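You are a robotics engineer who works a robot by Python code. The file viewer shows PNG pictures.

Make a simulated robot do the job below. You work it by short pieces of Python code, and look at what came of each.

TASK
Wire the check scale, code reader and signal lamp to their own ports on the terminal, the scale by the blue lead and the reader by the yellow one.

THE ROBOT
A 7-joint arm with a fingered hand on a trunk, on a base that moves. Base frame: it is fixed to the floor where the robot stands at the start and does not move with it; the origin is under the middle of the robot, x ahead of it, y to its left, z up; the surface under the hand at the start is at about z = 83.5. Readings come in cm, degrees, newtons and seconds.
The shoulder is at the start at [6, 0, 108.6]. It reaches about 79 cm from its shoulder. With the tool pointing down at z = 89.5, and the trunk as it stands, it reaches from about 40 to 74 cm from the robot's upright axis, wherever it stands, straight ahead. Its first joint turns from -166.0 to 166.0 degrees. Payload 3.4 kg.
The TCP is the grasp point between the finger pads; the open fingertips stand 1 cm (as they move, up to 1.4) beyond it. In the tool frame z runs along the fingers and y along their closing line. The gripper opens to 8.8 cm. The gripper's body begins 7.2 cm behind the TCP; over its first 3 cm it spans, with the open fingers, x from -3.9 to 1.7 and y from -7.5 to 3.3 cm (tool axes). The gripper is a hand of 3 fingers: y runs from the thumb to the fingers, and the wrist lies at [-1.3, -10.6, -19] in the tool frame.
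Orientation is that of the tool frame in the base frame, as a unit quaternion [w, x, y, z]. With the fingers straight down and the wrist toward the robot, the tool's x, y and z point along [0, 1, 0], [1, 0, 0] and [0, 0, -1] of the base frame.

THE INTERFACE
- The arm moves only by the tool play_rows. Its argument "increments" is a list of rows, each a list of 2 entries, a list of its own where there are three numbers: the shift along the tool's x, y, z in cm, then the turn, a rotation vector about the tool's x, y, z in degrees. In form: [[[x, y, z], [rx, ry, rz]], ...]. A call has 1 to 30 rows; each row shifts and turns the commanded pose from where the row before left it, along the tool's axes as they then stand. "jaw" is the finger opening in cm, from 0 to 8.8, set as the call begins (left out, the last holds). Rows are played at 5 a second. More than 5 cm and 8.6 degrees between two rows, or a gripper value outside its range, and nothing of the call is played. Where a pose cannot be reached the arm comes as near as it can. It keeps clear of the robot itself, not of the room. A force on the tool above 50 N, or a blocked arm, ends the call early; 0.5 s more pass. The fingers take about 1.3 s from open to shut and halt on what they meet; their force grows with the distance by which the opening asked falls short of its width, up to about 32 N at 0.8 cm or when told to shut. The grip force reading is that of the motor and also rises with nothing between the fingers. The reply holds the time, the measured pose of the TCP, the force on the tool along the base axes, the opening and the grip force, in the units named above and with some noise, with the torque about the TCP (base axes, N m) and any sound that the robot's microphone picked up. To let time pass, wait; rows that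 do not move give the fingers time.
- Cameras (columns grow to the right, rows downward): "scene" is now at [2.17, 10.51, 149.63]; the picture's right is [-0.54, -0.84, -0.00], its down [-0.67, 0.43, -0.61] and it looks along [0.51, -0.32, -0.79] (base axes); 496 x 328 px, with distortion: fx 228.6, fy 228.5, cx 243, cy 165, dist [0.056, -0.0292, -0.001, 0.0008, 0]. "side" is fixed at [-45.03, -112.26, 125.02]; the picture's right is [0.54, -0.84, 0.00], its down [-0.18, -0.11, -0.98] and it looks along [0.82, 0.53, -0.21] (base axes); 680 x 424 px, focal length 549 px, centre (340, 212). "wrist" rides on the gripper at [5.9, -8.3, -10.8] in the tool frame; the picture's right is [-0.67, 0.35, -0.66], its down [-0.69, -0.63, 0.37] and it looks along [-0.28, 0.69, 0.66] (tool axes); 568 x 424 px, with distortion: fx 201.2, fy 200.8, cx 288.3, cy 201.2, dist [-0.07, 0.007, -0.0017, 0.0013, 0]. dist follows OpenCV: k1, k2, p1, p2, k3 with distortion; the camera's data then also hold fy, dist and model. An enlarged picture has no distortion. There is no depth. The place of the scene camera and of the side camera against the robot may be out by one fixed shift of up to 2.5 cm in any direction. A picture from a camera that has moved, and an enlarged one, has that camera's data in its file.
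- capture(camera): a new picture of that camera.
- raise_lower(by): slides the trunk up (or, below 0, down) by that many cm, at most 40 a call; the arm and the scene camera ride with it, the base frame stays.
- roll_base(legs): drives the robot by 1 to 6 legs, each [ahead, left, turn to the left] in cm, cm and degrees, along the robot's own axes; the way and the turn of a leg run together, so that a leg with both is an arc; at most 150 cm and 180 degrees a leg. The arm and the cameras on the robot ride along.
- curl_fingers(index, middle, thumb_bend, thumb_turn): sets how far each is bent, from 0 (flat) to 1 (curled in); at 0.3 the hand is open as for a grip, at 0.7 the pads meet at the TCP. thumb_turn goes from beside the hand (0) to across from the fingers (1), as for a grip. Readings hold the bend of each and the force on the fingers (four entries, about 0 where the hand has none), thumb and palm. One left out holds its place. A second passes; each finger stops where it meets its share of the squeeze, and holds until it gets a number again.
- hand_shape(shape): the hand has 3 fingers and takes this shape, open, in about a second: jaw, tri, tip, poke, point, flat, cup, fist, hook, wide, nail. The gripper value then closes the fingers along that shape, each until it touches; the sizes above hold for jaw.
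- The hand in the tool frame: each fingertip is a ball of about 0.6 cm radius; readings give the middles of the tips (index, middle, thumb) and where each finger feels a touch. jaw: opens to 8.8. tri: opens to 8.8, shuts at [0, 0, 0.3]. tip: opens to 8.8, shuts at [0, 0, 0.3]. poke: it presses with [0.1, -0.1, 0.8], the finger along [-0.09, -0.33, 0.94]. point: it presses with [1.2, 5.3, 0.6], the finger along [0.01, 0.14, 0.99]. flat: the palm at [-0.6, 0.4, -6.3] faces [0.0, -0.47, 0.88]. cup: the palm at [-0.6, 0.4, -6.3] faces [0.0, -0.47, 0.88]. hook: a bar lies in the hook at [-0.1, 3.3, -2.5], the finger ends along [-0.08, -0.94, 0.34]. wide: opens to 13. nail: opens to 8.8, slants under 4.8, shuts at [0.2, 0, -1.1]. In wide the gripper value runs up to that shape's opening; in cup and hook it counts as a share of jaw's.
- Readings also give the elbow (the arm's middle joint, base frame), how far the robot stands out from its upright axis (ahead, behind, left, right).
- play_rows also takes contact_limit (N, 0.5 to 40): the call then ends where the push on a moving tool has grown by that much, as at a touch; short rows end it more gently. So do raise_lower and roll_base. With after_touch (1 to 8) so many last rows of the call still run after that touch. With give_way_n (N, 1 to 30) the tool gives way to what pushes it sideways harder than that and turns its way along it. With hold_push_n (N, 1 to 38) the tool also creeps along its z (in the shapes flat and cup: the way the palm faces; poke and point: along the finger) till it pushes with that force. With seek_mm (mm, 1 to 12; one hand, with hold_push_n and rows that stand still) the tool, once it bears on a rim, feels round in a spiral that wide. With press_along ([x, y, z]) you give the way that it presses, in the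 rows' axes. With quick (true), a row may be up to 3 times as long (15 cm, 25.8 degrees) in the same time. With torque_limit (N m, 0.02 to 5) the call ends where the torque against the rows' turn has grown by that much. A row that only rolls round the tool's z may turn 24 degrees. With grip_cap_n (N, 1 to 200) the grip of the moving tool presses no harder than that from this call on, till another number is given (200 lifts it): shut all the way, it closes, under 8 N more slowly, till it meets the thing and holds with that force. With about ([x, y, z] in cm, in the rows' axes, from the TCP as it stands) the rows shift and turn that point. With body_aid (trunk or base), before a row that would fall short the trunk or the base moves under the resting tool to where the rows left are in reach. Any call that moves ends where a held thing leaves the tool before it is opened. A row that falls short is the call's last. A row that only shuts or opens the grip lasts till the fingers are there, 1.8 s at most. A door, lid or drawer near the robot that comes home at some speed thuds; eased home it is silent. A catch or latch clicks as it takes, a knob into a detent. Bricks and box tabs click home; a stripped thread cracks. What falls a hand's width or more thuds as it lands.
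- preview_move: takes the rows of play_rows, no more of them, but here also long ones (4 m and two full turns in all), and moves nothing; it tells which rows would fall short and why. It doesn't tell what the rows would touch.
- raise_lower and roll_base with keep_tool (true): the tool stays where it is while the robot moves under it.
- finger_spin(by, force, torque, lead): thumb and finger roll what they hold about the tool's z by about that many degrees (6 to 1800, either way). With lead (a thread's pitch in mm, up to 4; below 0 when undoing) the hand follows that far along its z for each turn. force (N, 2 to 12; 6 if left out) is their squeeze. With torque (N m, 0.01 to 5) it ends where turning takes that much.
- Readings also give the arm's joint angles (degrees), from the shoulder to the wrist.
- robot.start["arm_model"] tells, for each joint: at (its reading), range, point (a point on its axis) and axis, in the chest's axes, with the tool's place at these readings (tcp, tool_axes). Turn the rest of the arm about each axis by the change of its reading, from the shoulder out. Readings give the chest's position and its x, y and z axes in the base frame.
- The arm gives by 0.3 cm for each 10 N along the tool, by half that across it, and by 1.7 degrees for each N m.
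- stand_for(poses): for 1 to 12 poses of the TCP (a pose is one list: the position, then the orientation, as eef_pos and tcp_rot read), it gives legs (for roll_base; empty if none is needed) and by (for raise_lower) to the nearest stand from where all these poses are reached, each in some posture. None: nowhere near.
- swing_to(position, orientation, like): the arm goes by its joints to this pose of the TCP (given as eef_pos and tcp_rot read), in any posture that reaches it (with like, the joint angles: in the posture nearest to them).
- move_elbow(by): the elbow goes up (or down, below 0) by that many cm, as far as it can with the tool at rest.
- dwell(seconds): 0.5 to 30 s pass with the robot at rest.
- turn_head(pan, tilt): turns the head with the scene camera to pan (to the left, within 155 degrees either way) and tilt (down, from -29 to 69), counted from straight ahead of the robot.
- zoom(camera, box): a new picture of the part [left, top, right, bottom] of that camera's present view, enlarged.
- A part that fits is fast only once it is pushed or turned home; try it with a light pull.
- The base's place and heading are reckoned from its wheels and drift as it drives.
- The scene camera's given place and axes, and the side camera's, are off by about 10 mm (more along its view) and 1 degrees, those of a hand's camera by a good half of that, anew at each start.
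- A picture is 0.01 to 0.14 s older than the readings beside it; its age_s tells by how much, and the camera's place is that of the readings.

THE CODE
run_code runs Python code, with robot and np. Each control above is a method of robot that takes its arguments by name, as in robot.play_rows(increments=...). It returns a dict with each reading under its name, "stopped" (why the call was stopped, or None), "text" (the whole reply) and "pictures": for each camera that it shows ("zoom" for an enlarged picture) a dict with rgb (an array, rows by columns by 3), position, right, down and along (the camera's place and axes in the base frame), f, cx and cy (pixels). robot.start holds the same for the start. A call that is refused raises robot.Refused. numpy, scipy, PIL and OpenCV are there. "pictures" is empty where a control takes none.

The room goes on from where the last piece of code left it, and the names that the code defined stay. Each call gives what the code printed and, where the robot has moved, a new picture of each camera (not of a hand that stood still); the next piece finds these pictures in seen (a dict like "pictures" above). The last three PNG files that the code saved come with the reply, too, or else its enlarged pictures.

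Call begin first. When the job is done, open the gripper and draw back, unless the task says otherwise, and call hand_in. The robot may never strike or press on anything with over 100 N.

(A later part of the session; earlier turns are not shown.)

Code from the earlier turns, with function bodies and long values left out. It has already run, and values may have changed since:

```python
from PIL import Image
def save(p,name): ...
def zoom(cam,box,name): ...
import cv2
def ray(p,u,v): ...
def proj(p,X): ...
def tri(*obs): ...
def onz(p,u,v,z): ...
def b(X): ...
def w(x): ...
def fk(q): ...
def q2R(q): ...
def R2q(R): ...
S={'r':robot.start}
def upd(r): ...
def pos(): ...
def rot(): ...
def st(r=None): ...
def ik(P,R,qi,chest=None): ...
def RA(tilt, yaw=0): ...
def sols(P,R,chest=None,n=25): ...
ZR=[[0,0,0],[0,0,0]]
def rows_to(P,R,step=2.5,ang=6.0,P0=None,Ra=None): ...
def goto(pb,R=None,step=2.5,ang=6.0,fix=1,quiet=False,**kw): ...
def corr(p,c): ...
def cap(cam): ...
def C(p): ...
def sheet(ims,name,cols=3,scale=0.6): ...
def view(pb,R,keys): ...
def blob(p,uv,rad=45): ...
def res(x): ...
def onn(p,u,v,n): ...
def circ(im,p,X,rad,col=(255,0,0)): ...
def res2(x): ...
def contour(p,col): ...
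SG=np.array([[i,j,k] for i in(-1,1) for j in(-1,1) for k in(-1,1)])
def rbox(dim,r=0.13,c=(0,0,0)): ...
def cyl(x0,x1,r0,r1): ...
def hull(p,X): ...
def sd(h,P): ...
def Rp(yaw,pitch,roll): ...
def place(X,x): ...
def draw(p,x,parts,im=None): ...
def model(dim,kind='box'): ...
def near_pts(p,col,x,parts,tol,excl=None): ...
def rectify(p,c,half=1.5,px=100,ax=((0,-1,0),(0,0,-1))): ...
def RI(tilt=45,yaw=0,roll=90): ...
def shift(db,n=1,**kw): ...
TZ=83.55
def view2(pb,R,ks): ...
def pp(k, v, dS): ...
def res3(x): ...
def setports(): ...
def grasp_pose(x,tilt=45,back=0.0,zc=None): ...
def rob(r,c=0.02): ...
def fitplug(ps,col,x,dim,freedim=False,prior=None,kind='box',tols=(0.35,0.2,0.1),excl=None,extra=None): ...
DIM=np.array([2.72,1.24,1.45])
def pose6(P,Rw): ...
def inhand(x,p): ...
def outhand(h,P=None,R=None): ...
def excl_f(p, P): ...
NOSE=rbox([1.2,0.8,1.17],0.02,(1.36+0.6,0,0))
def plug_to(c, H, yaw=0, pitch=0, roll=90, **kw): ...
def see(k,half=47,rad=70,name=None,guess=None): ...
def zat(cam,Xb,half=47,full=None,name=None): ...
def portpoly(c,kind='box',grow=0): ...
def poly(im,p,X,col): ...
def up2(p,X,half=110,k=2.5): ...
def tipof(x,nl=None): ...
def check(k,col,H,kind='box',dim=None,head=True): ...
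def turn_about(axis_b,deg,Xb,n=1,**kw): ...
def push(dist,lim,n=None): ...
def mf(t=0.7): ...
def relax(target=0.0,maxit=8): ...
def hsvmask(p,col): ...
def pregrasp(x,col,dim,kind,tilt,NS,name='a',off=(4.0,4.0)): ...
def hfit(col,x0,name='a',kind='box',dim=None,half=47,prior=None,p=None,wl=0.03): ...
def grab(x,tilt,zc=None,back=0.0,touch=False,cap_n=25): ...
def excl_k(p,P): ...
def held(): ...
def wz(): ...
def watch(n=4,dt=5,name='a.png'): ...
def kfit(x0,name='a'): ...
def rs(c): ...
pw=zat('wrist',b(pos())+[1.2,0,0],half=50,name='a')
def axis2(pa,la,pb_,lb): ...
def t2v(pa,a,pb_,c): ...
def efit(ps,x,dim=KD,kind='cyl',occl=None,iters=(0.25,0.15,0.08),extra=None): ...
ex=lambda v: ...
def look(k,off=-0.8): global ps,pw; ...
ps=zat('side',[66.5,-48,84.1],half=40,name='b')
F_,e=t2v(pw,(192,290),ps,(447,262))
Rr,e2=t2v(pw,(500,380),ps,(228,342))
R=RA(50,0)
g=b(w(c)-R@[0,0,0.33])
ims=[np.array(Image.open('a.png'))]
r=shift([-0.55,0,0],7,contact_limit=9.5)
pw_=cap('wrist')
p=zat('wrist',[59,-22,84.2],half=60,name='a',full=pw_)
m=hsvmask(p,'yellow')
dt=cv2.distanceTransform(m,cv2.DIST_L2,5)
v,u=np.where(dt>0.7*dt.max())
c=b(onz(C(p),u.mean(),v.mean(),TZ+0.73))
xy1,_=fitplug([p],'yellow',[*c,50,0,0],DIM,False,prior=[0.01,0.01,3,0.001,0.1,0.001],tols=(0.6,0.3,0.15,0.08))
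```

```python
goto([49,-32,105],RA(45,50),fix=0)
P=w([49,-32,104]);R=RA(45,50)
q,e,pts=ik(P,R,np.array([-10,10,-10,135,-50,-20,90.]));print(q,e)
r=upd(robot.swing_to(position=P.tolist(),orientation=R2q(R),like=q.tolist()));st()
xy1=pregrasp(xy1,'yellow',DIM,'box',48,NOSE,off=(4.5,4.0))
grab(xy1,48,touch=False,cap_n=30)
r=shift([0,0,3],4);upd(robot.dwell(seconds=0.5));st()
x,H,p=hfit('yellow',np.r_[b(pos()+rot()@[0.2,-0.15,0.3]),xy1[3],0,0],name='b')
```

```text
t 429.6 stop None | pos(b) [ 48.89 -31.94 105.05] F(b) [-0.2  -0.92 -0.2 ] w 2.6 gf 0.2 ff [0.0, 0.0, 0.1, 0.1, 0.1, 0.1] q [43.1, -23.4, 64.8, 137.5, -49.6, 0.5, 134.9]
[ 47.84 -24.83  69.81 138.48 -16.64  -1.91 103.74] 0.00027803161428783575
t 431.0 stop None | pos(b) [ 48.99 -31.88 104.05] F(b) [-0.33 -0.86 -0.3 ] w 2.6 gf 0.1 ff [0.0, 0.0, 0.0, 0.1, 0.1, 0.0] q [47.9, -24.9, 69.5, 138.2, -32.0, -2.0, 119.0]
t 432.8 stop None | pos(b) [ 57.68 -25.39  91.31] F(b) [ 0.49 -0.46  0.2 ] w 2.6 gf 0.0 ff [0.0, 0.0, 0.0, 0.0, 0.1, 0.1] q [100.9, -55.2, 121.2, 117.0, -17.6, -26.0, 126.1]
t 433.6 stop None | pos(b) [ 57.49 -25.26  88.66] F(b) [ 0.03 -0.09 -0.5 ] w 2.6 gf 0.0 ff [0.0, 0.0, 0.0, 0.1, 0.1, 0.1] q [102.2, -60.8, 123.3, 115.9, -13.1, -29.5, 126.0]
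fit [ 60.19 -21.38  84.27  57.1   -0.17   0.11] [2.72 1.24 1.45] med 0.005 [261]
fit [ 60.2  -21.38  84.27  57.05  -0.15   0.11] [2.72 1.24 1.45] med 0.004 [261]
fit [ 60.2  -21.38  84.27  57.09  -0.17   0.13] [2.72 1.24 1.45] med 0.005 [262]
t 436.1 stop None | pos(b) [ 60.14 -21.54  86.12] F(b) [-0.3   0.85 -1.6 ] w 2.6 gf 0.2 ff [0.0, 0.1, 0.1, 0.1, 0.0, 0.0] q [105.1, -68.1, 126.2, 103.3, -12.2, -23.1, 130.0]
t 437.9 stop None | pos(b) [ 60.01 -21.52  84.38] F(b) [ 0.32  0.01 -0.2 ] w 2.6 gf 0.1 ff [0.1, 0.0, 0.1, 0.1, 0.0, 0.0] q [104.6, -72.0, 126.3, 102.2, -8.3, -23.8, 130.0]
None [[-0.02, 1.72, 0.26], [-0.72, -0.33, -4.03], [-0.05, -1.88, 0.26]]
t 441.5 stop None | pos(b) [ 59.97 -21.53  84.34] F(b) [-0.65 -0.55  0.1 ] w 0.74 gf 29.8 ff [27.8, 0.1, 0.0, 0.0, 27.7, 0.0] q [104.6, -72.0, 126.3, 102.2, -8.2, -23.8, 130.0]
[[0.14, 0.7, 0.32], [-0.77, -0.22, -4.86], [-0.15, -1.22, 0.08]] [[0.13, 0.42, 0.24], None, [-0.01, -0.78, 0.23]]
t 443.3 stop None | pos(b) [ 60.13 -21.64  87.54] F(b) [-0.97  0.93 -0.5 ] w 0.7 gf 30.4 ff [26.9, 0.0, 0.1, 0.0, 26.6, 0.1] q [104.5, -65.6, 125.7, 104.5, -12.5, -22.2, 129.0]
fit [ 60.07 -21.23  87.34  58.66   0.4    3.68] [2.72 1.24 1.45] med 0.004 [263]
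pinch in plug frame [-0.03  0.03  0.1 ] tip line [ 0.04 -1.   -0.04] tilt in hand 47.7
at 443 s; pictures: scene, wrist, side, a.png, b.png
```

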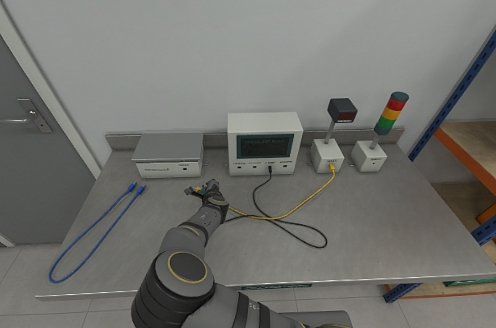

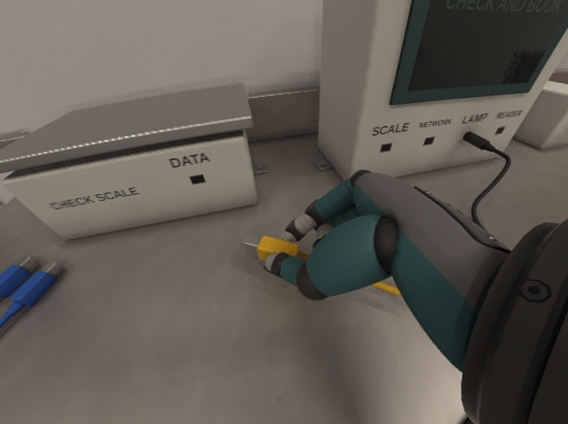

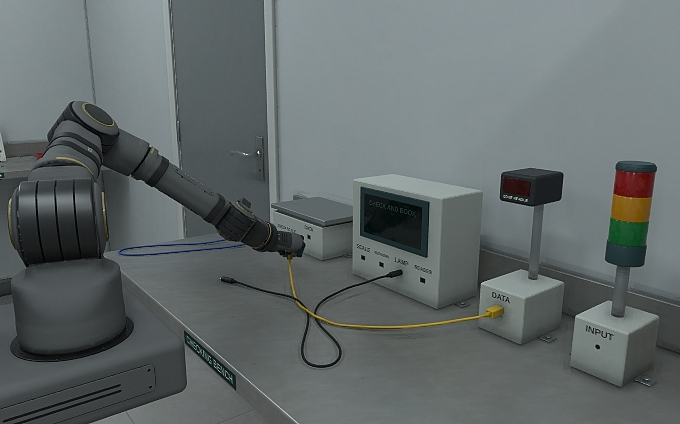

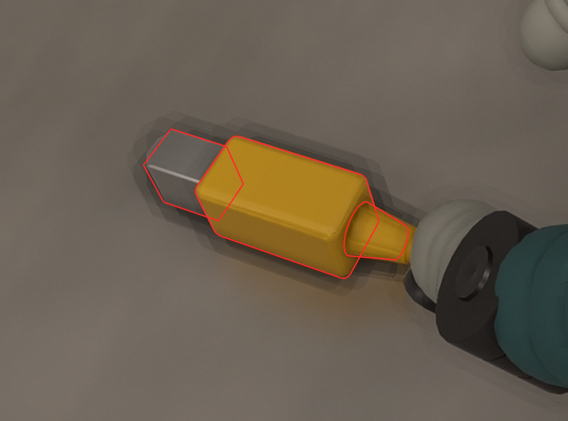

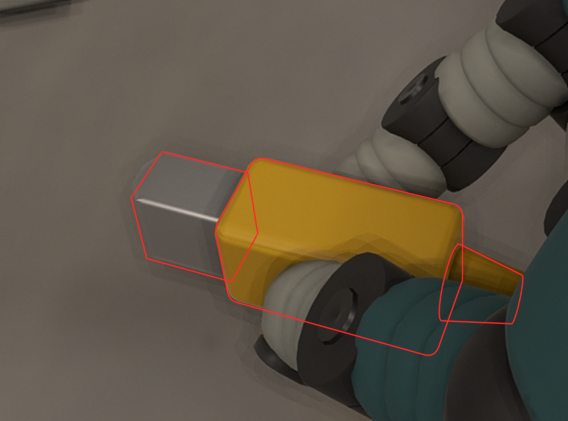

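```python
for pb,R in [([59,-26,93],RA(48,35)),([57,-35,98],RI(48,10,15)),([56,-45,98],RI(48,-10,55))]:
    goto(pb,R,step=1.5,ang=5,fix=0)
    if not held(): break
print(robot.preview_move(increments=rows_to(w([68.5,-54,88.5]),RI(45,0,90),4,8))['text'])
x,H,p=hfit('yellow',outhand(H),name='b')
```

```text
t 447.3 stop None | pos(b) [ 58.97 -25.92  92.89] F(b) [-0.48  0.15  0.6 ] w 0.69 gf 29.6 ff [27.9, 0.0, 0.0, 0.0, 28.0, 0.1] q [92.9, -61.0, 116.6, 108.8, -3.0, 1.4, 132.6]
t 449.6 stop None | pos(b) [ 56.88 -34.92  98.09] F(b) [-0.35  0.09  0.2 ] w 0.69 gf 30.1 ff [27.9, 0.1, 0.0, 0.0, 27.8, 0.0] q [92.3, -45.1, 109.7, 114.7, 3.3, 18.9, 134.4]
t 452.0 stop None | pos(b) [ 56.24 -45.01  98.24] F(b) [ 0.36 -0.4  -0.5 ] w 0.69 gf 30.1 ff [27.7, 0.0, 0.0, 0.0, 27.6, 0.1] q [142.6, -12.6, 145.5, 126.0, 26.6, 7.3, 115.9]
every row is in reach
fingertips at the last pose, as now bent (base frame): [[46.3, -73.9, 87.6], [41.2, -75.4, 88.5], [46.0, -73.9, 89.4]]
fit [ 56.42 -44.81  98.27  -8.39   4.59  55.06] [2.72 1.24 1.45] med 0.004 [267]
pinch in plug frame [-0.01  0.07  0.02] tip line [ 0.05 -1.   -0.03] tilt in hand 46.8
at 452 s; pictures: scene, wrist, side, b.png
```

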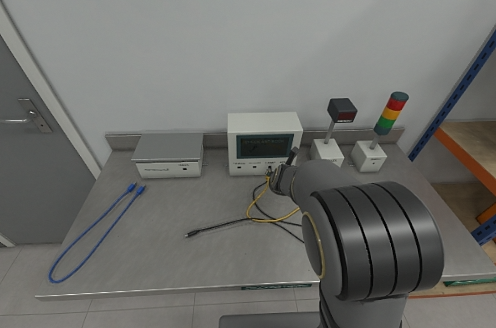

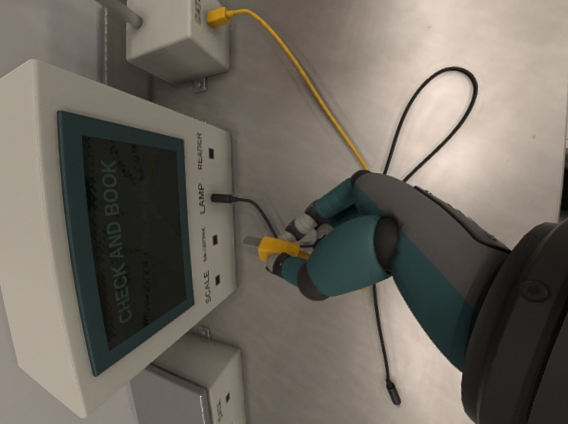

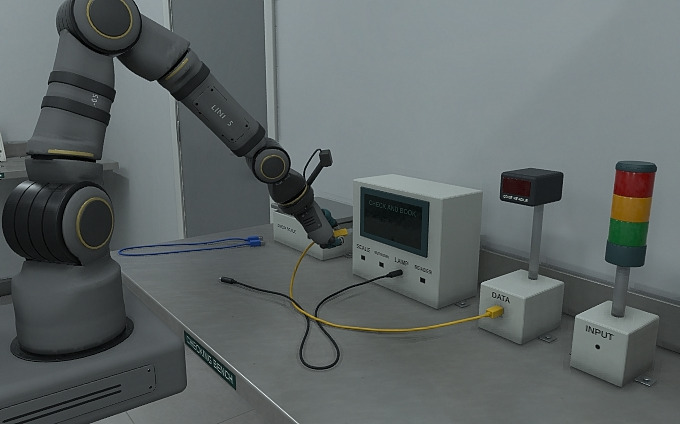

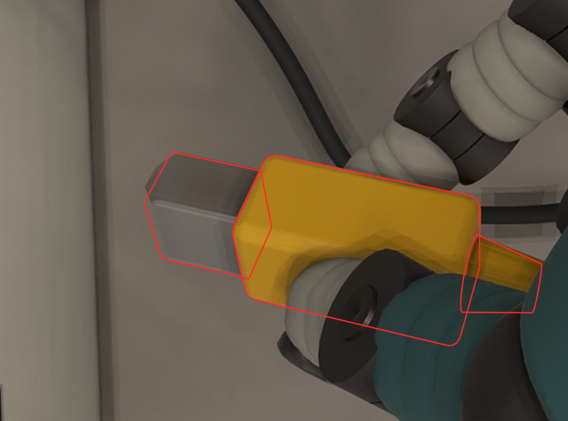

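```python
goto([57,-56,94],RI(47,-12,85),step=1.5,ang=5,fix=0)
plug_to([61,-54.5,90],H,yaw=-5,step=1.2,fix=0);upd(robot.dwell(seconds=0.5));st()
SEEN=[];o1=see('Tr')
x,H,p=hfit('yellow',outhand(H),name='b')
plug_to([64.5,-53.95,88.5],H,yaw=0,step=1.0,fix=0);upd(robot.dwell(seconds=0.5));st()
o2=see('Tr');print(b(tri(o1,o2)[0]))
x,H,p=hfit('yellow',outhand(H),name='b');print(tipof(x))
sheet(SEEN,'a.png',2,0.8)
```

```text
STOPPED t: 454.9
eef_pos: [34.39, -71.95, 93.8]
tcp_rot: [-0.514, 0.577, -0.444, 0.454]
ft_force: [0.5, 0.4, 0.1]
torque: [0.03, 0.0, 0.0]
width: 0.13
gripper_force: 0.0
shape: tip
bend: [0.75, 0.93, 0.79, 1.0]
finger forces: [0.0, 0.1, 0.0, 0.1, 0.0, 0.0]
fingertips: [[0.35, -0.76, -0.09], [-0.77, -0.18, -4.02], [-0.36, 0.26, -0.06]]
joint angles: [160.6, -41.5, 129.4, 119.1, 108.0, 62.5, 45.3]
elbow: [10.71, -51.28, 126.74]
joints allow a turn about the tool's z of: [50.0, -50.0]
trunk travel left (down, up): [-55.9, 3.1]
robot x, y, heading: [-13.67, -46.53, -20.4]
stands out: [55.2, 26.7, 26.3, 27.8]
chest position: [-13.65, -46.18, 108.65]
chest axes: [[0.9373, -0.3484, 0.0002], [0.3484, 0.9373, -0.0004], [0.0, 0.0005, 1.0]]
head pan, tilt: [-2.9, 45.0]
heard: thud
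stopped in row 8: the held thing left the tool; the commanded pose is now the measured one
t 456.6 stop None | pos(b) [ 60.82 -54.64  89.79] F(b) [-0.16  0.15  0.2 ] w 0.0 gf 30.4 ff [0.0, 0.1, 0.0, 0.0, 0.1, 0.0] q [164.6, -58.7, 130.5, 101.3, 108.9, 74.1, 54.5]
t 457.1 stop None | pos(b) [ 60.81 -54.65  89.79] F(b) [-1.26 -0.03 -0.6 ] w 0.0 gf 29.8 ff [0.0, 0.1, 0.0, 0.1, 0.1, 0.1] q [164.6, -58.7, 130.5, 101.4, 108.9, 74.1, 54.4]
Tr on z [ 69.98 -53.74  88.52] on n [ 70.   -53.71  88.5 ]
Traceback (most recent call last):
  File "code44", line 22, in hfit
    x,_=fitplug([p],col,x0,dim,False,kind=kind,excl=excl_k if kind=='cyl' else excl_f,extra=ex,tols=(0.5,0.3,0.15,0.08),prior=prior)
        ~~~~~~~^^^^^^^^^^^^^^^^^^^^^^^^^^^^^^^^^^^^^^^^^^^^^^^^^^^^^^^^^^^^^^^^^^^^^^^^^^^^^^^^^^^^^^^^^^^^^^^^^^^^^^^^^^^^^^^^^^^^^
  File "code23", line 7, in fitplug
    sel=[near_pts(p,col,x,model(dim,kind),tol,excl) for p in ps];pcs=[C(p) for p in ps]
         ~~~~~~~~^^^^^^^^^^^^^^^^^^^^^^^^^^^^^^^^^^
  File "code15", line 7, in near_pts
    P=contour(p,col);pc=C(p)
  File "code14", line 11, in contour
    return (np.concatenate([c[:,0] for c in cs if len(c)>40]).astype(float)[::3]+0.5)/2-0.5
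            ~~~~~~~~~~~~~~^^^^^^^^^^^^^^^^^^^^^^^^^^^^^^^^^^^
ValueError: need at least one array to concatenate
at 457 s; pictures: scene, wrist, side, 706_zoom.png, 708_zoom.png
```

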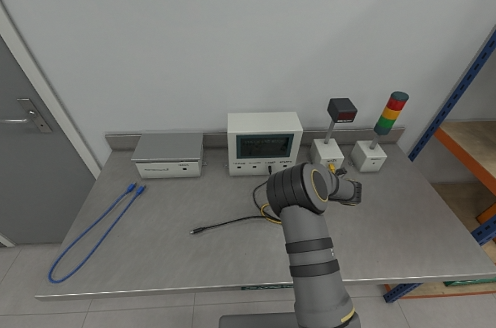

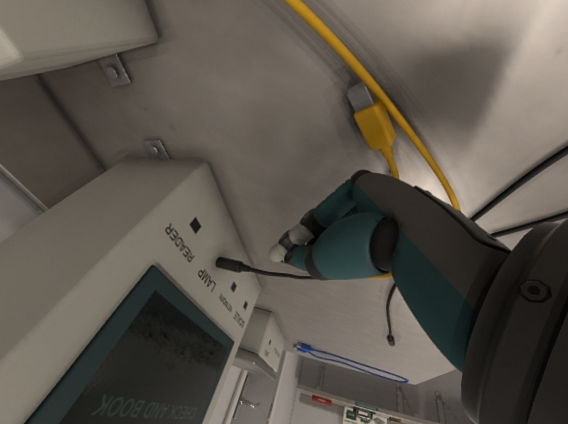

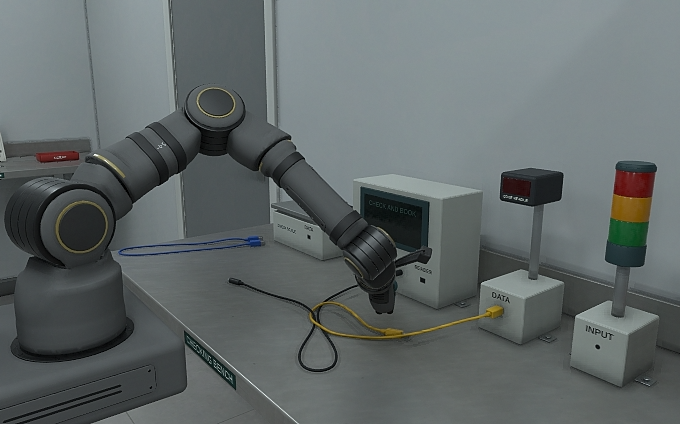

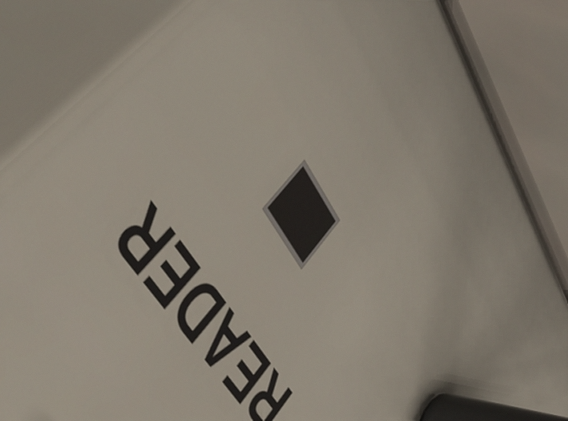

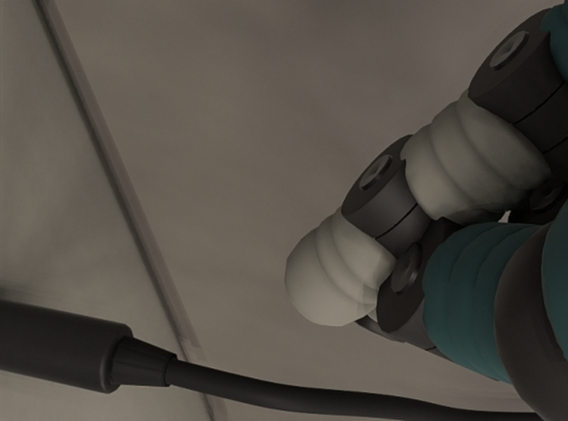

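```python
upd(robot.play_rows(increments=[ZR]*3,jaw=2.4,grip_cap_n=20))
goto([52,-56,100],RI(45,-10,45),fix=0)
goto([47,-54,104],RI(45,-20,10),fix=0)
P=w([48,-54,103]);R=RA(45,-25)
for q,pts in sols(P,R,n=10): print('  ',q.round(0),'elbow',b(pts[3]).round(0))
zat('scene',[53,-58,84],half=50,name='a')
zat('side',[53,-58,84],half=55,name='b')
zat('wrist',[55,-62,84],half=60,name='c')
```

```text
t 463.0 stop None | pos(b) [ 52.08 -55.67 100.23] F(b) [ 0.42  0.9  -0.1 ] w 2.18 gf 0.0 ff [0.0, 0.0, 0.1, 0.0, 0.0, 0.0] q [111.1, -49.3, 84.1, 129.9, 85.7, 47.7, 56.3]
t 464.9 stop None | pos(b) [ 47.12 -54.1  104.04] F(b) [-0.43  0.59 -0.1 ] w 2.18 gf 0.1 ff [0.1, 0.1, 0.1, 0.1, 0.0, 0.0] q [87.5, -75.4, 74.3, 131.9, 49.1, 46.1, 94.9]
   [ 88. -68.  84. 125.  21.  44. 122.] elbow [ 12. -24. 119.]
   [ -5.   8.  14. 125. 115. -69.   7.] elbow [ 16. -47. 134.]
   [  88.  -65.   85.  125. -163.  -43.  -56.] elbow [ 12. -24. 120.]
   [-53.   9. -36. 125. 121. -63.   3.] elbow [ 15. -44. 134.]
   [-125.  -35.  -97.  125.  -86.   95. -167.] elbow [ 20. -59. 130.]
   [-127.  -29. -100.  125.   98.  -90.   13.] elbow [ 19. -57. 131.]
at 465 s; pictures: scene, wrist, side, a.png, b.png, c.png
```

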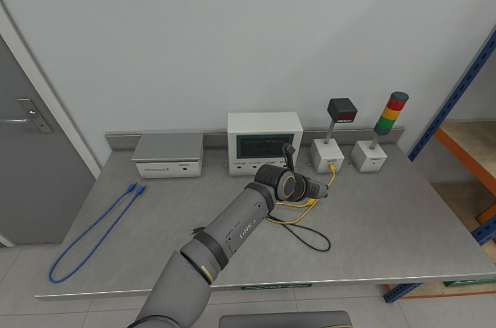

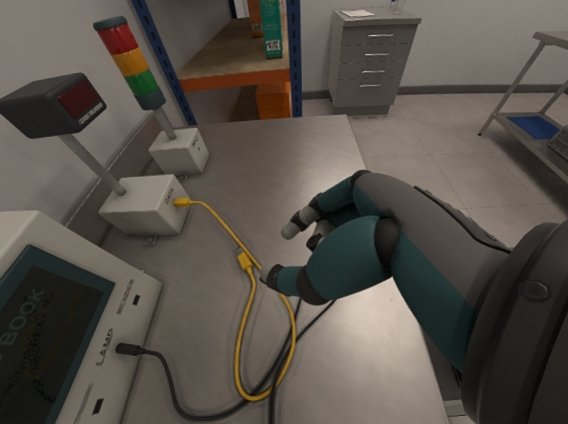

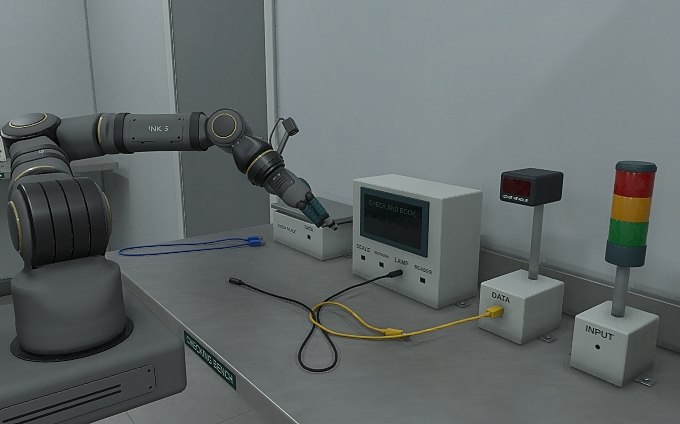

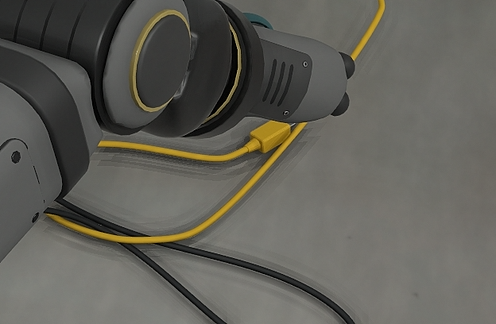

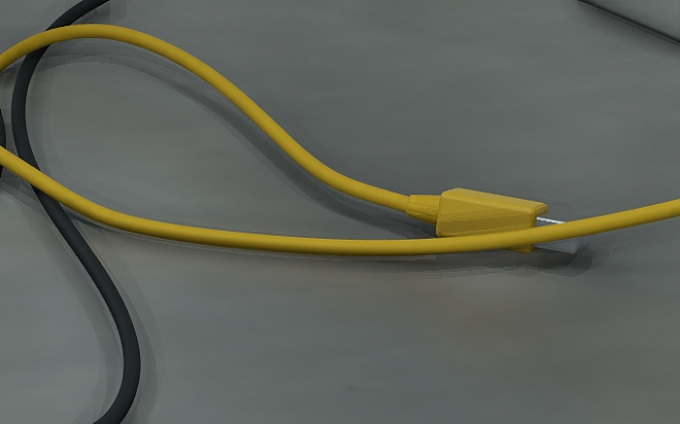

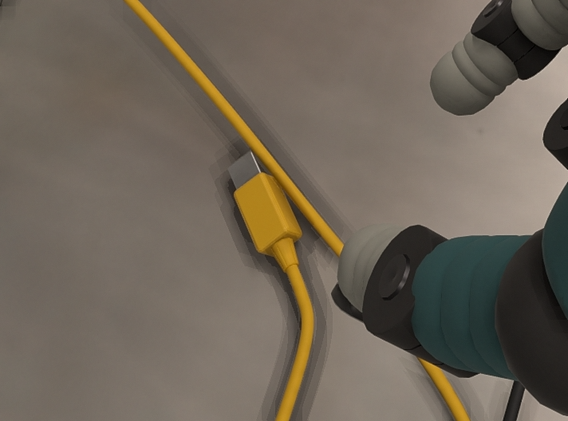

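```python
goto([45,-54,108],RI(45,-20,10),fix=0)
P=w([47,-54,107]);R=RA(45,-25)
q,e,pts=ik(P,R,np.array([-5,8,14,125,115,-69,7.]));print(q,e)
r=upd(robot.swing_to(position=P.tolist(),orientation=R2q(R),like=q.tolist()));st()
goto([52,-57,92],RA(40,-45),fix=0);upd(robot.dwell(seconds=0.5))
pw=zat('wrist',[56,-62,84.2],half=50,name='a');ps=zat('side',[56,-62,84.2],half=32,name='b')
```

```text
t 465.8 stop None | pos(b) [ 44.73 -54.01 107.69] F(b) [0.12 0.26 0.7 ] w 2.18 gf 0.1 ff [0.0, 0.1, 0.1, 0.0, 0.0, 0.1] q [81.0, -69.4, 66.1, 133.1, 37.1, 47.7, 97.9]
[ -4.82   0.46  13.96 124.6  119.18 -71.09  -0.9 ] 4.599893939620374e-05
t 469.2 stop None | pos(b) [ 46.97 -53.93 106.99] F(b) [0.03 0.22 0.1 ] w 2.18 gf 0.1 ff [0.1, 0.0, 0.1, 0.2, 0.0, 0.0] q [6.4, 1.1, 25.4, 124.1, 118.8, -71.5, -0.6]
t 471.1 stop None | pos(b) [ 52.   -57.09  92.17] F(b) [ 0.08  0.67 -1.1 ] w 2.18 gf 0.1 ff [0.0, 0.0, 0.0, 0.1, 0.0, 0.0] q [4.2, 40.3, 18.9, 99.7, 116.6, -78.8, 16.1]
at 472 s; pictures: scene, wrist, side, a.png, b.png
```

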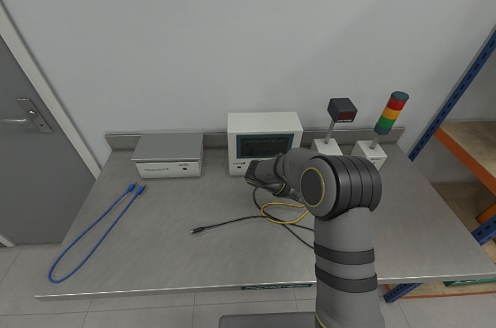

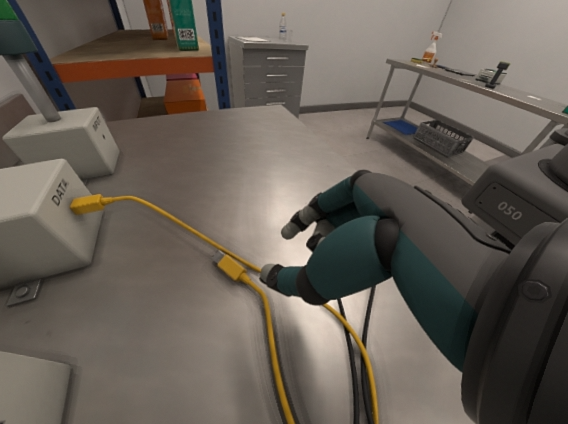

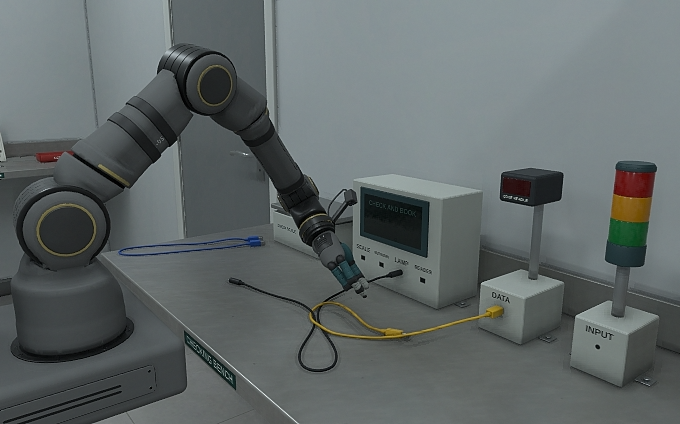

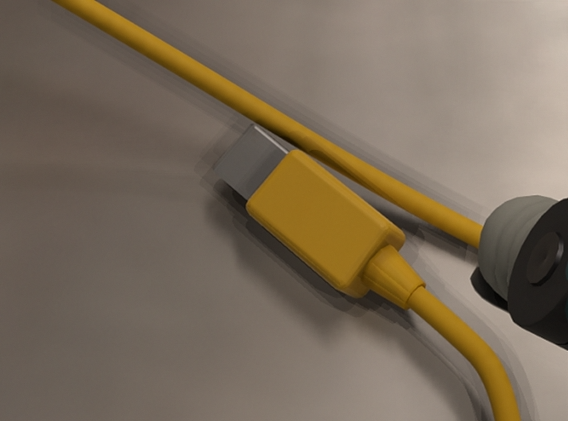

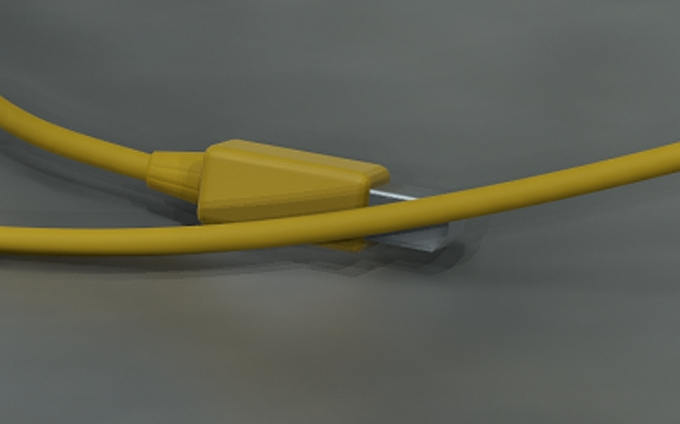

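```python
ps['cam']='side'
c,e=t2v(pw,(326,222),ps,(290,200));bo,e2=t2v(pw,(416,296),ps,(150,170));print(c,e,bo,e2)
d=(c-bo)/np.linalg.norm(c-bo);yw=np.degrees(np.arctan2(d[1],d[0]));pt=np.degrees(np.arcsin(d[2]));print(yw,pt)
ims=[]
for r0 in (25,60,90):
    xx,_=fitplug([pw],'yellow',[*c,yw,pt,r0],DIM,False,prior=[0.3,0.3,0.3,0.01,0.01,0.0001],tols=(0.3,0.2,0.1,0.06))
    im=draw(pw,xx,model(DIM)+[NOSE]);im2=draw(ps,xx,model(DIM)+[NOSE])
    for s_ in SG:
        for j in range(3):
            if s_[j]>0:
                s2=s_.copy();s2[j]=-1
                for I,p_ in((im,pw),(im2,ps)): poly(I,p_,place(np.array([s_,s2])*(DIM/2-0.04),xx),(0,255,255))
    ims+=[im[60:360,150:500],im2[60:360,110:460]]
sheet(ims,'a.png',2,1.2)
```

```text
[ 55.56 -61.38  84.24] [0.04, 0.04] [ 54.39 -59.27  84.28] [0.08, 0.08]
-61.03136394381822 -1.1522874472304896
fit [ 55.56 -61.34  84.22 -59.99   2.19  -0.41] [2.72 1.24 1.45] med 0.004 [184]
fit [ 55.54 -61.32  84.31 -60.57   0.42  70.32] [2.72 1.24 1.45] med 0.003 [220]
fit [ 55.56 -61.31  84.29 -60.17   1.07  77.68] [2.72 1.24 1.45] med 0.005 [204]
at 472 s; pictures: a.png
```

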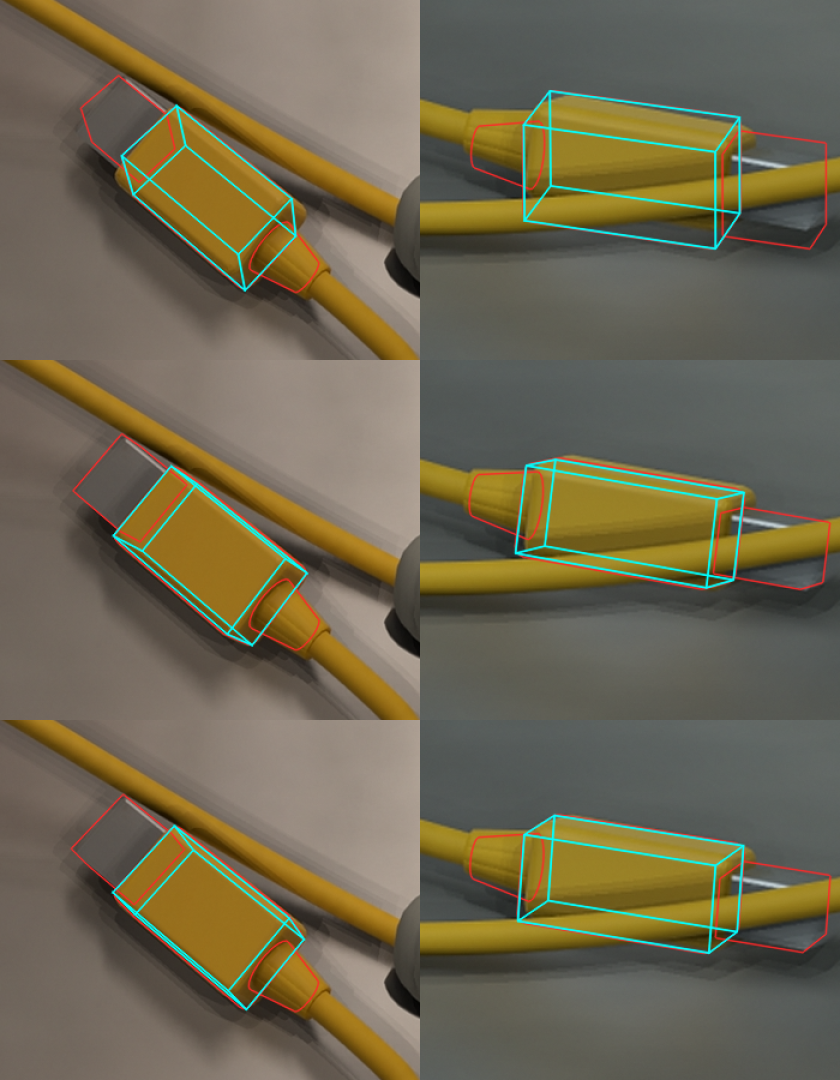

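```python
xy1=np.array([55.55,-61.32,84.3,-60.4,0,73])
cs=np.array([(0,239),(100,242),(200,243),(300,235),(400,218),(500,198),(679,159)],float)
uu=np.linspace(0,679,200);vv=np.interp(uu,cs[:,0],cs[:,1])
for uv in [(75,5),(200,78),(300,137),(400,192),(478,232)]:
    best=min(((t2v(pw,uv,ps,(u_,v_))) for u_,v_ in zip(uu,vv)),key=lambda z:z[1][0])
    print(uv,best,'plug frame',Rp(xy1[3],0,0).T@w(best[0]-xy1[:3]))
for uv in [(470,345),(497,385),(508,420)]:
    X=b(onz(C(pw),*uv,TZ+0.8));print('own',Rp(xy1[3],0,0).T@w(X-xy1[:3]))
```

```text
(75, 5) (array([ 58.99, -66.77,  86.14]), [0.23, 0.23]) plug frame [6.44 0.3  1.84]
(200, 78) (array([ 57.19, -64.93,  85.24]), [0.01, 0.01]) plug frame [ 3.95 -0.36  0.94]
(300, 137) (array([ 55.59, -63.24,  84.56]), [0.01, 0.01]) plug frame [ 1.69 -0.91  0.26]
(400, 192) (array([ 53.99, -61.54,  84.05]), [0.0, 0.0]) plug frame [-0.58 -1.47 -0.25]
(478, 232) (array([ 52.76, -60.19,  83.87]), [0.01, 0.01]) plug frame [-2.36 -1.87 -0.43]
own [-3.87  0.06  0.05]
own [-4.72  0.29  0.05]
own [-5.25  0.61  0.05]
at 472 s; pictures: none, as the robot has not moved
```

```python
R=RA(45,xy1[3]);d=b(Rp(xy1[3],0,0)[:,0]);lf=b(Rp(xy1[3],0,0)[:,1])
g,_=grasp_pose(xy1,45,0.0,zc=TZ+0.78)
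ga=g-3.8*d+0.75*lf
goto(ga+[0,0,2.5],R,step=1.5);goto(ga,R,step=0.3,contact_limit=2.5,fix=0)
zat('wrist',b(pos()+rot()@[1,0,1.3]),half=65,name='a')
shift(-0.9*lf+0.6*d,4,contact_limit=3);shift(3.1*d,8,contact_limit=3);st()
zat('wrist',b(pos()),half=55,name='b');zat('side',b(pos()),half=32,name='c')
```

```text
t 473.5 stop None | pos(b) [ 54.2  -57.61  87.07] F(b) [-0.55  0.65 -0.5 ] w 2.18 gf 0.0 ff [0.0, 0.1, 0.1, 0.1, 0.0, 0.1] q [-0.1, 59.4, 15.2, 77.3, 120.8, -88.0, 24.6]
t 475.7 stop None | pos(b) [ 54.14 -57.32  84.59] F(b) [-0.17  0.47  1.6 ] w 2.21 gf 0.1 ff [0.0, 0.0, 0.0, 0.0, 1.2, 0.1] q [-0.5, 63.2, 14.9, 75.6, 120.3, -86.7, 25.6]
t 479.0 stop None | pos(b) [ 55.11 -61.14  84.5 ] F(b) [-0.67  0.08 -0.3 ] w 2.37 gf 0.0 ff [0.0, 0.0, 0.0, 0.1, 0.7, 0.0] q [2.7, 64.1, 13.3, 73.3, 118.5, -84.5, 21.9]
at 479 s; pictures: scene, wrist, side, a.png, b.png, c.png
```

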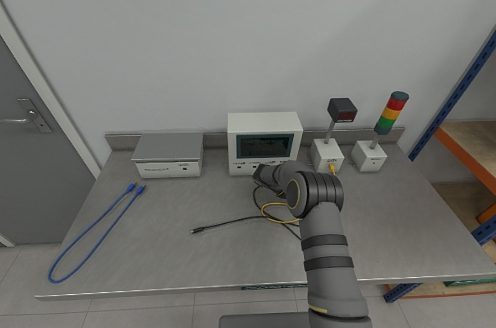

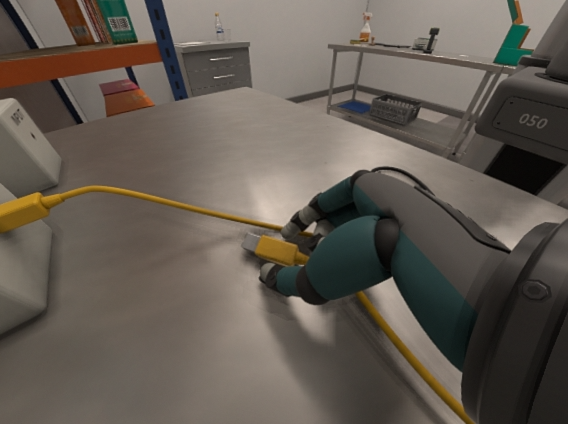

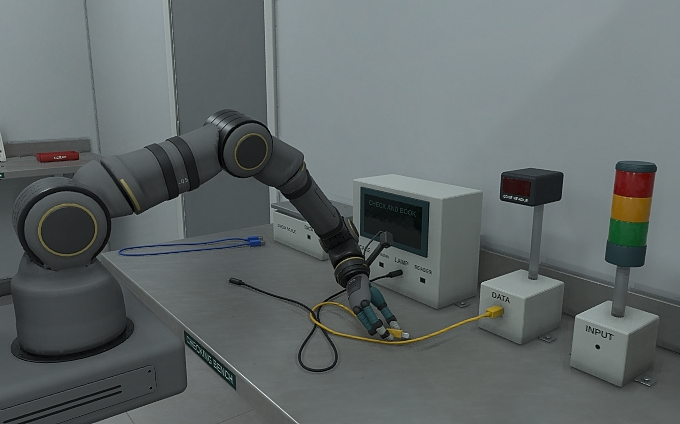

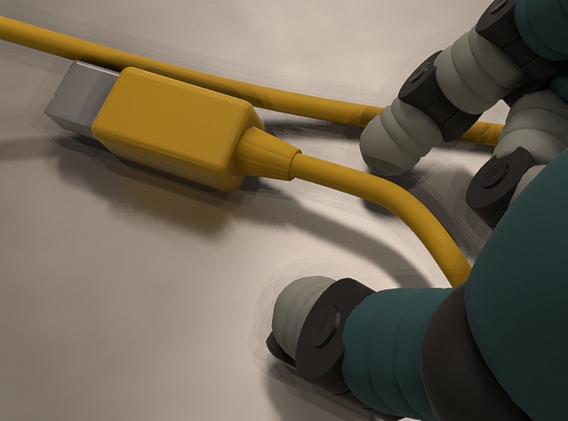

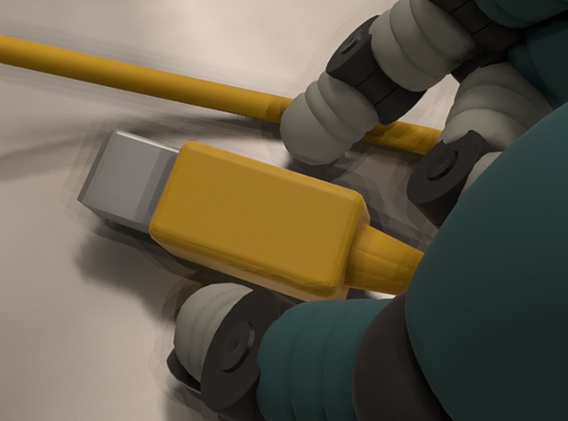

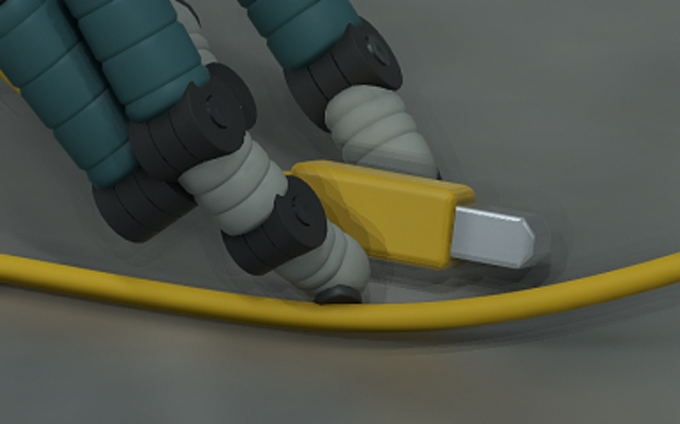

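```python
shift([0.1,-0.05,0.06],1)
r=upd(robot.play_rows(increments=[ZR]*8,jaw=0,grip_cap_n=16));st();print(r['fingertips'],r.get('touch'))
r=shift([0.5*lf[0],0.5*lf[1],1.5],3);upd(robot.dwell(seconds=0.7));st();print(S['r']['fingertips'])
def hfit(col,x0,name='a',flat=False,half=47,wl=0.02,p=None):
    if p is None:
        p=zat('wrist',b(pos()+rot()@[0.8,0,0.8]),half=half);p['tips']=S['r']['fingertips']
    ft=np.array(p['tips']);mid=p['tcp']+p['R']@((ft[0]+ft[2])/2)
    tl=p['R']@(ft[0]-ft[2]);tl/=np.linalg.norm(tl);j,k=(2,1) if flat else (1,2)
    def ex(v):
        Rv=Rp(*v[3:6]);return np.r_[1.0*(Rv[:,j]@(w(v[:3])-mid)),wl*57*(Rv[:,0]@tl),wl*57*(Rv[:,k]@tl)]
    x,_=fitplug([p],col,x0,DIM,False,excl=excl_f,extra=ex,tols=(0.5,0.3,0.15,0.08))
    h=inhand(x,p)
    print('pinch in plug frame',Rp(*x[3:6]).T@(mid-w(x[:3])),'tip line',Rp(*x[3:6]).T@tl,'tilt in hand',np.degrees(np.arctan2(h[1][2,0],h[1][0,0])).round(1))
    Image.fromarray(draw(p,x,model(DIM)+[NOSE])).save(name+'.png')
    return x,h,p
x,H,p=hfit('yellow',np.r_[b(pos()+rot()@[0.2,-0.1,0.3]),xy1[3],0,88],flat=True)
zat('side',b(pos()),half=32,name='c')
```

```text
t 481.8 stop None | pos(b) [ 55.27 -61.02  84.62] F(b) [-0.31 -0.32  1.3 ] w 0.71 gf 15.7 ff [17.0, 0.0, 0.0, 0.1, 18.5, 0.0] q [2.8, 64.1, 13.3, 73.0, 118.5, -84.5, 21.7]
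[[0.36, 1.02, 0.33], [-0.73, -0.19, -4.97], [-0.13, -0.96, 0.19]] [[0.15, 0.88, 0.4], None, [-0.1, -0.82, 0.26]]
t 483.6 stop None | pos(b) [ 55.69 -60.93  86.05] F(b) [-0.13  0.06 -0.3 ] w 0.67 gf 15.9 ff [16.2, 0.0, 0.0, 0.0, 16.3, 0.0] q [2.7, 62.3, 13.7, 72.9, 118.9, -85.9, 20.4]
[[0.36, 1.02, 0.33], [-0.67, -0.17, -5.09], [-0.34, -0.95, 0.15]]
fit [ 55.66 -61.11  85.76 -45.1   -5.06  75.87] [2.72 1.24 1.45] med 0.01 [275]
pinch in plug frame [-0.02  0.18 -0.03] tip line [ 0.03 -0.07  1.  ] tilt in hand 49.8
at 484 s; pictures: scene, wrist, side, a.png, c.png
```

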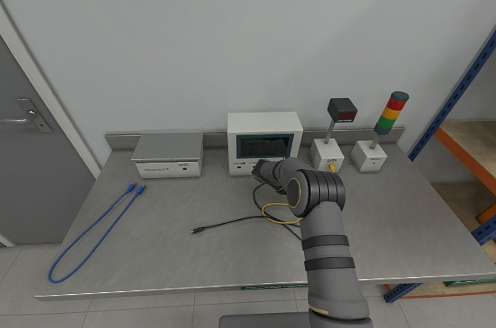

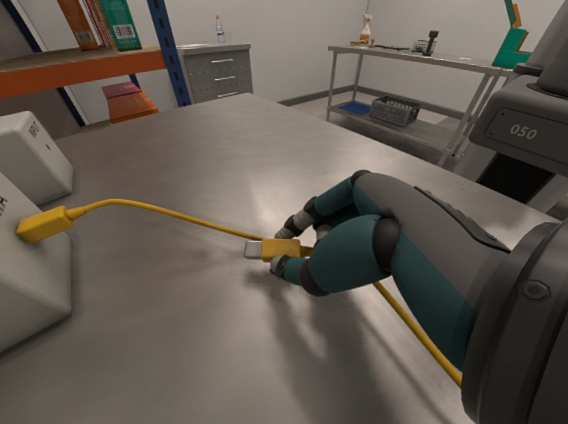

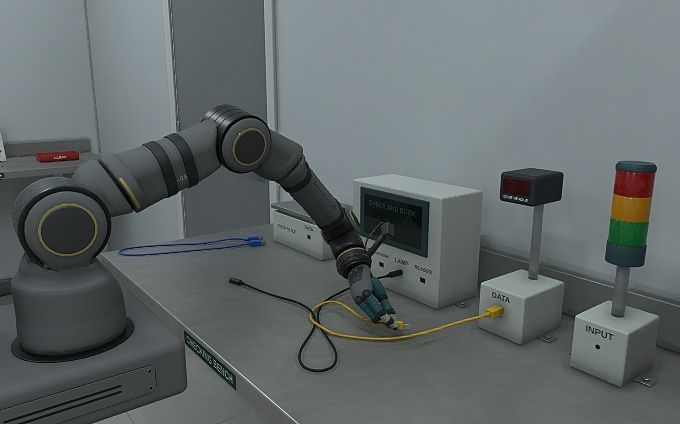

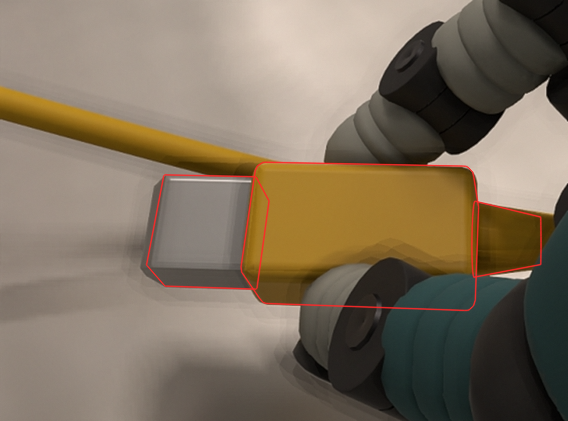

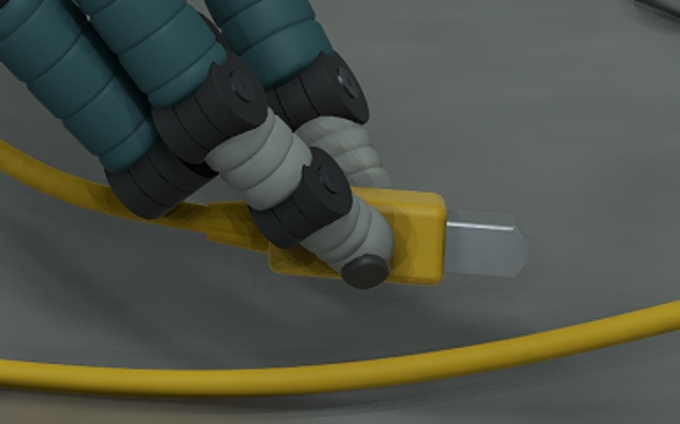

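```python
r=upd(robot.play_rows(increments=[ZR]*5,jaw=0,grip_cap_n=7));st();print(r['fingertips'])
watch(2,2.5,'b.png')
x,H,p=hfit('yellow',outhand(H),flat=True)
```

```text
t 484.6 stop None | pos(b) [ 55.68 -60.93  86.05] F(b) [-0.46 -0.49  0.1 ] w 0.67 gf 7.0 ff [9.0, 0.0, 0.1, 0.0, 8.9, 0.1] q [2.7, 62.3, 13.7, 72.9, 118.9, -85.9, 20.4]
[[0.06, 1.03, 0.41], [-0.76, -0.12, -5.0], [-0.31, -1.21, 0.34]]
487.1 0.63 6.8 [7.4, 0.1, 0.0, 0.0, 7.5, 0.0] [0.15, 1.03, 0.37] [-0.59, -1.11, 0.2]
489.6 0.65 6.7 [8.1, 0.1, 0.0, 0.0, 8.1, 0.1] [0.15, 1.03, 0.37] [-0.44, -1.09, 0.23]
fit [ 55.72 -61.    85.68 -42.47   1.59  79.94] [2.72 1.24 1.45] med 0.01 [253]
pinch in plug frame [-0.02  0.1  -0.02] tip line [-0.06 -0.03  1.  ] tilt in hand 42.9
at 490 s; pictures: scene, wrist, side, b.png, a.png
```

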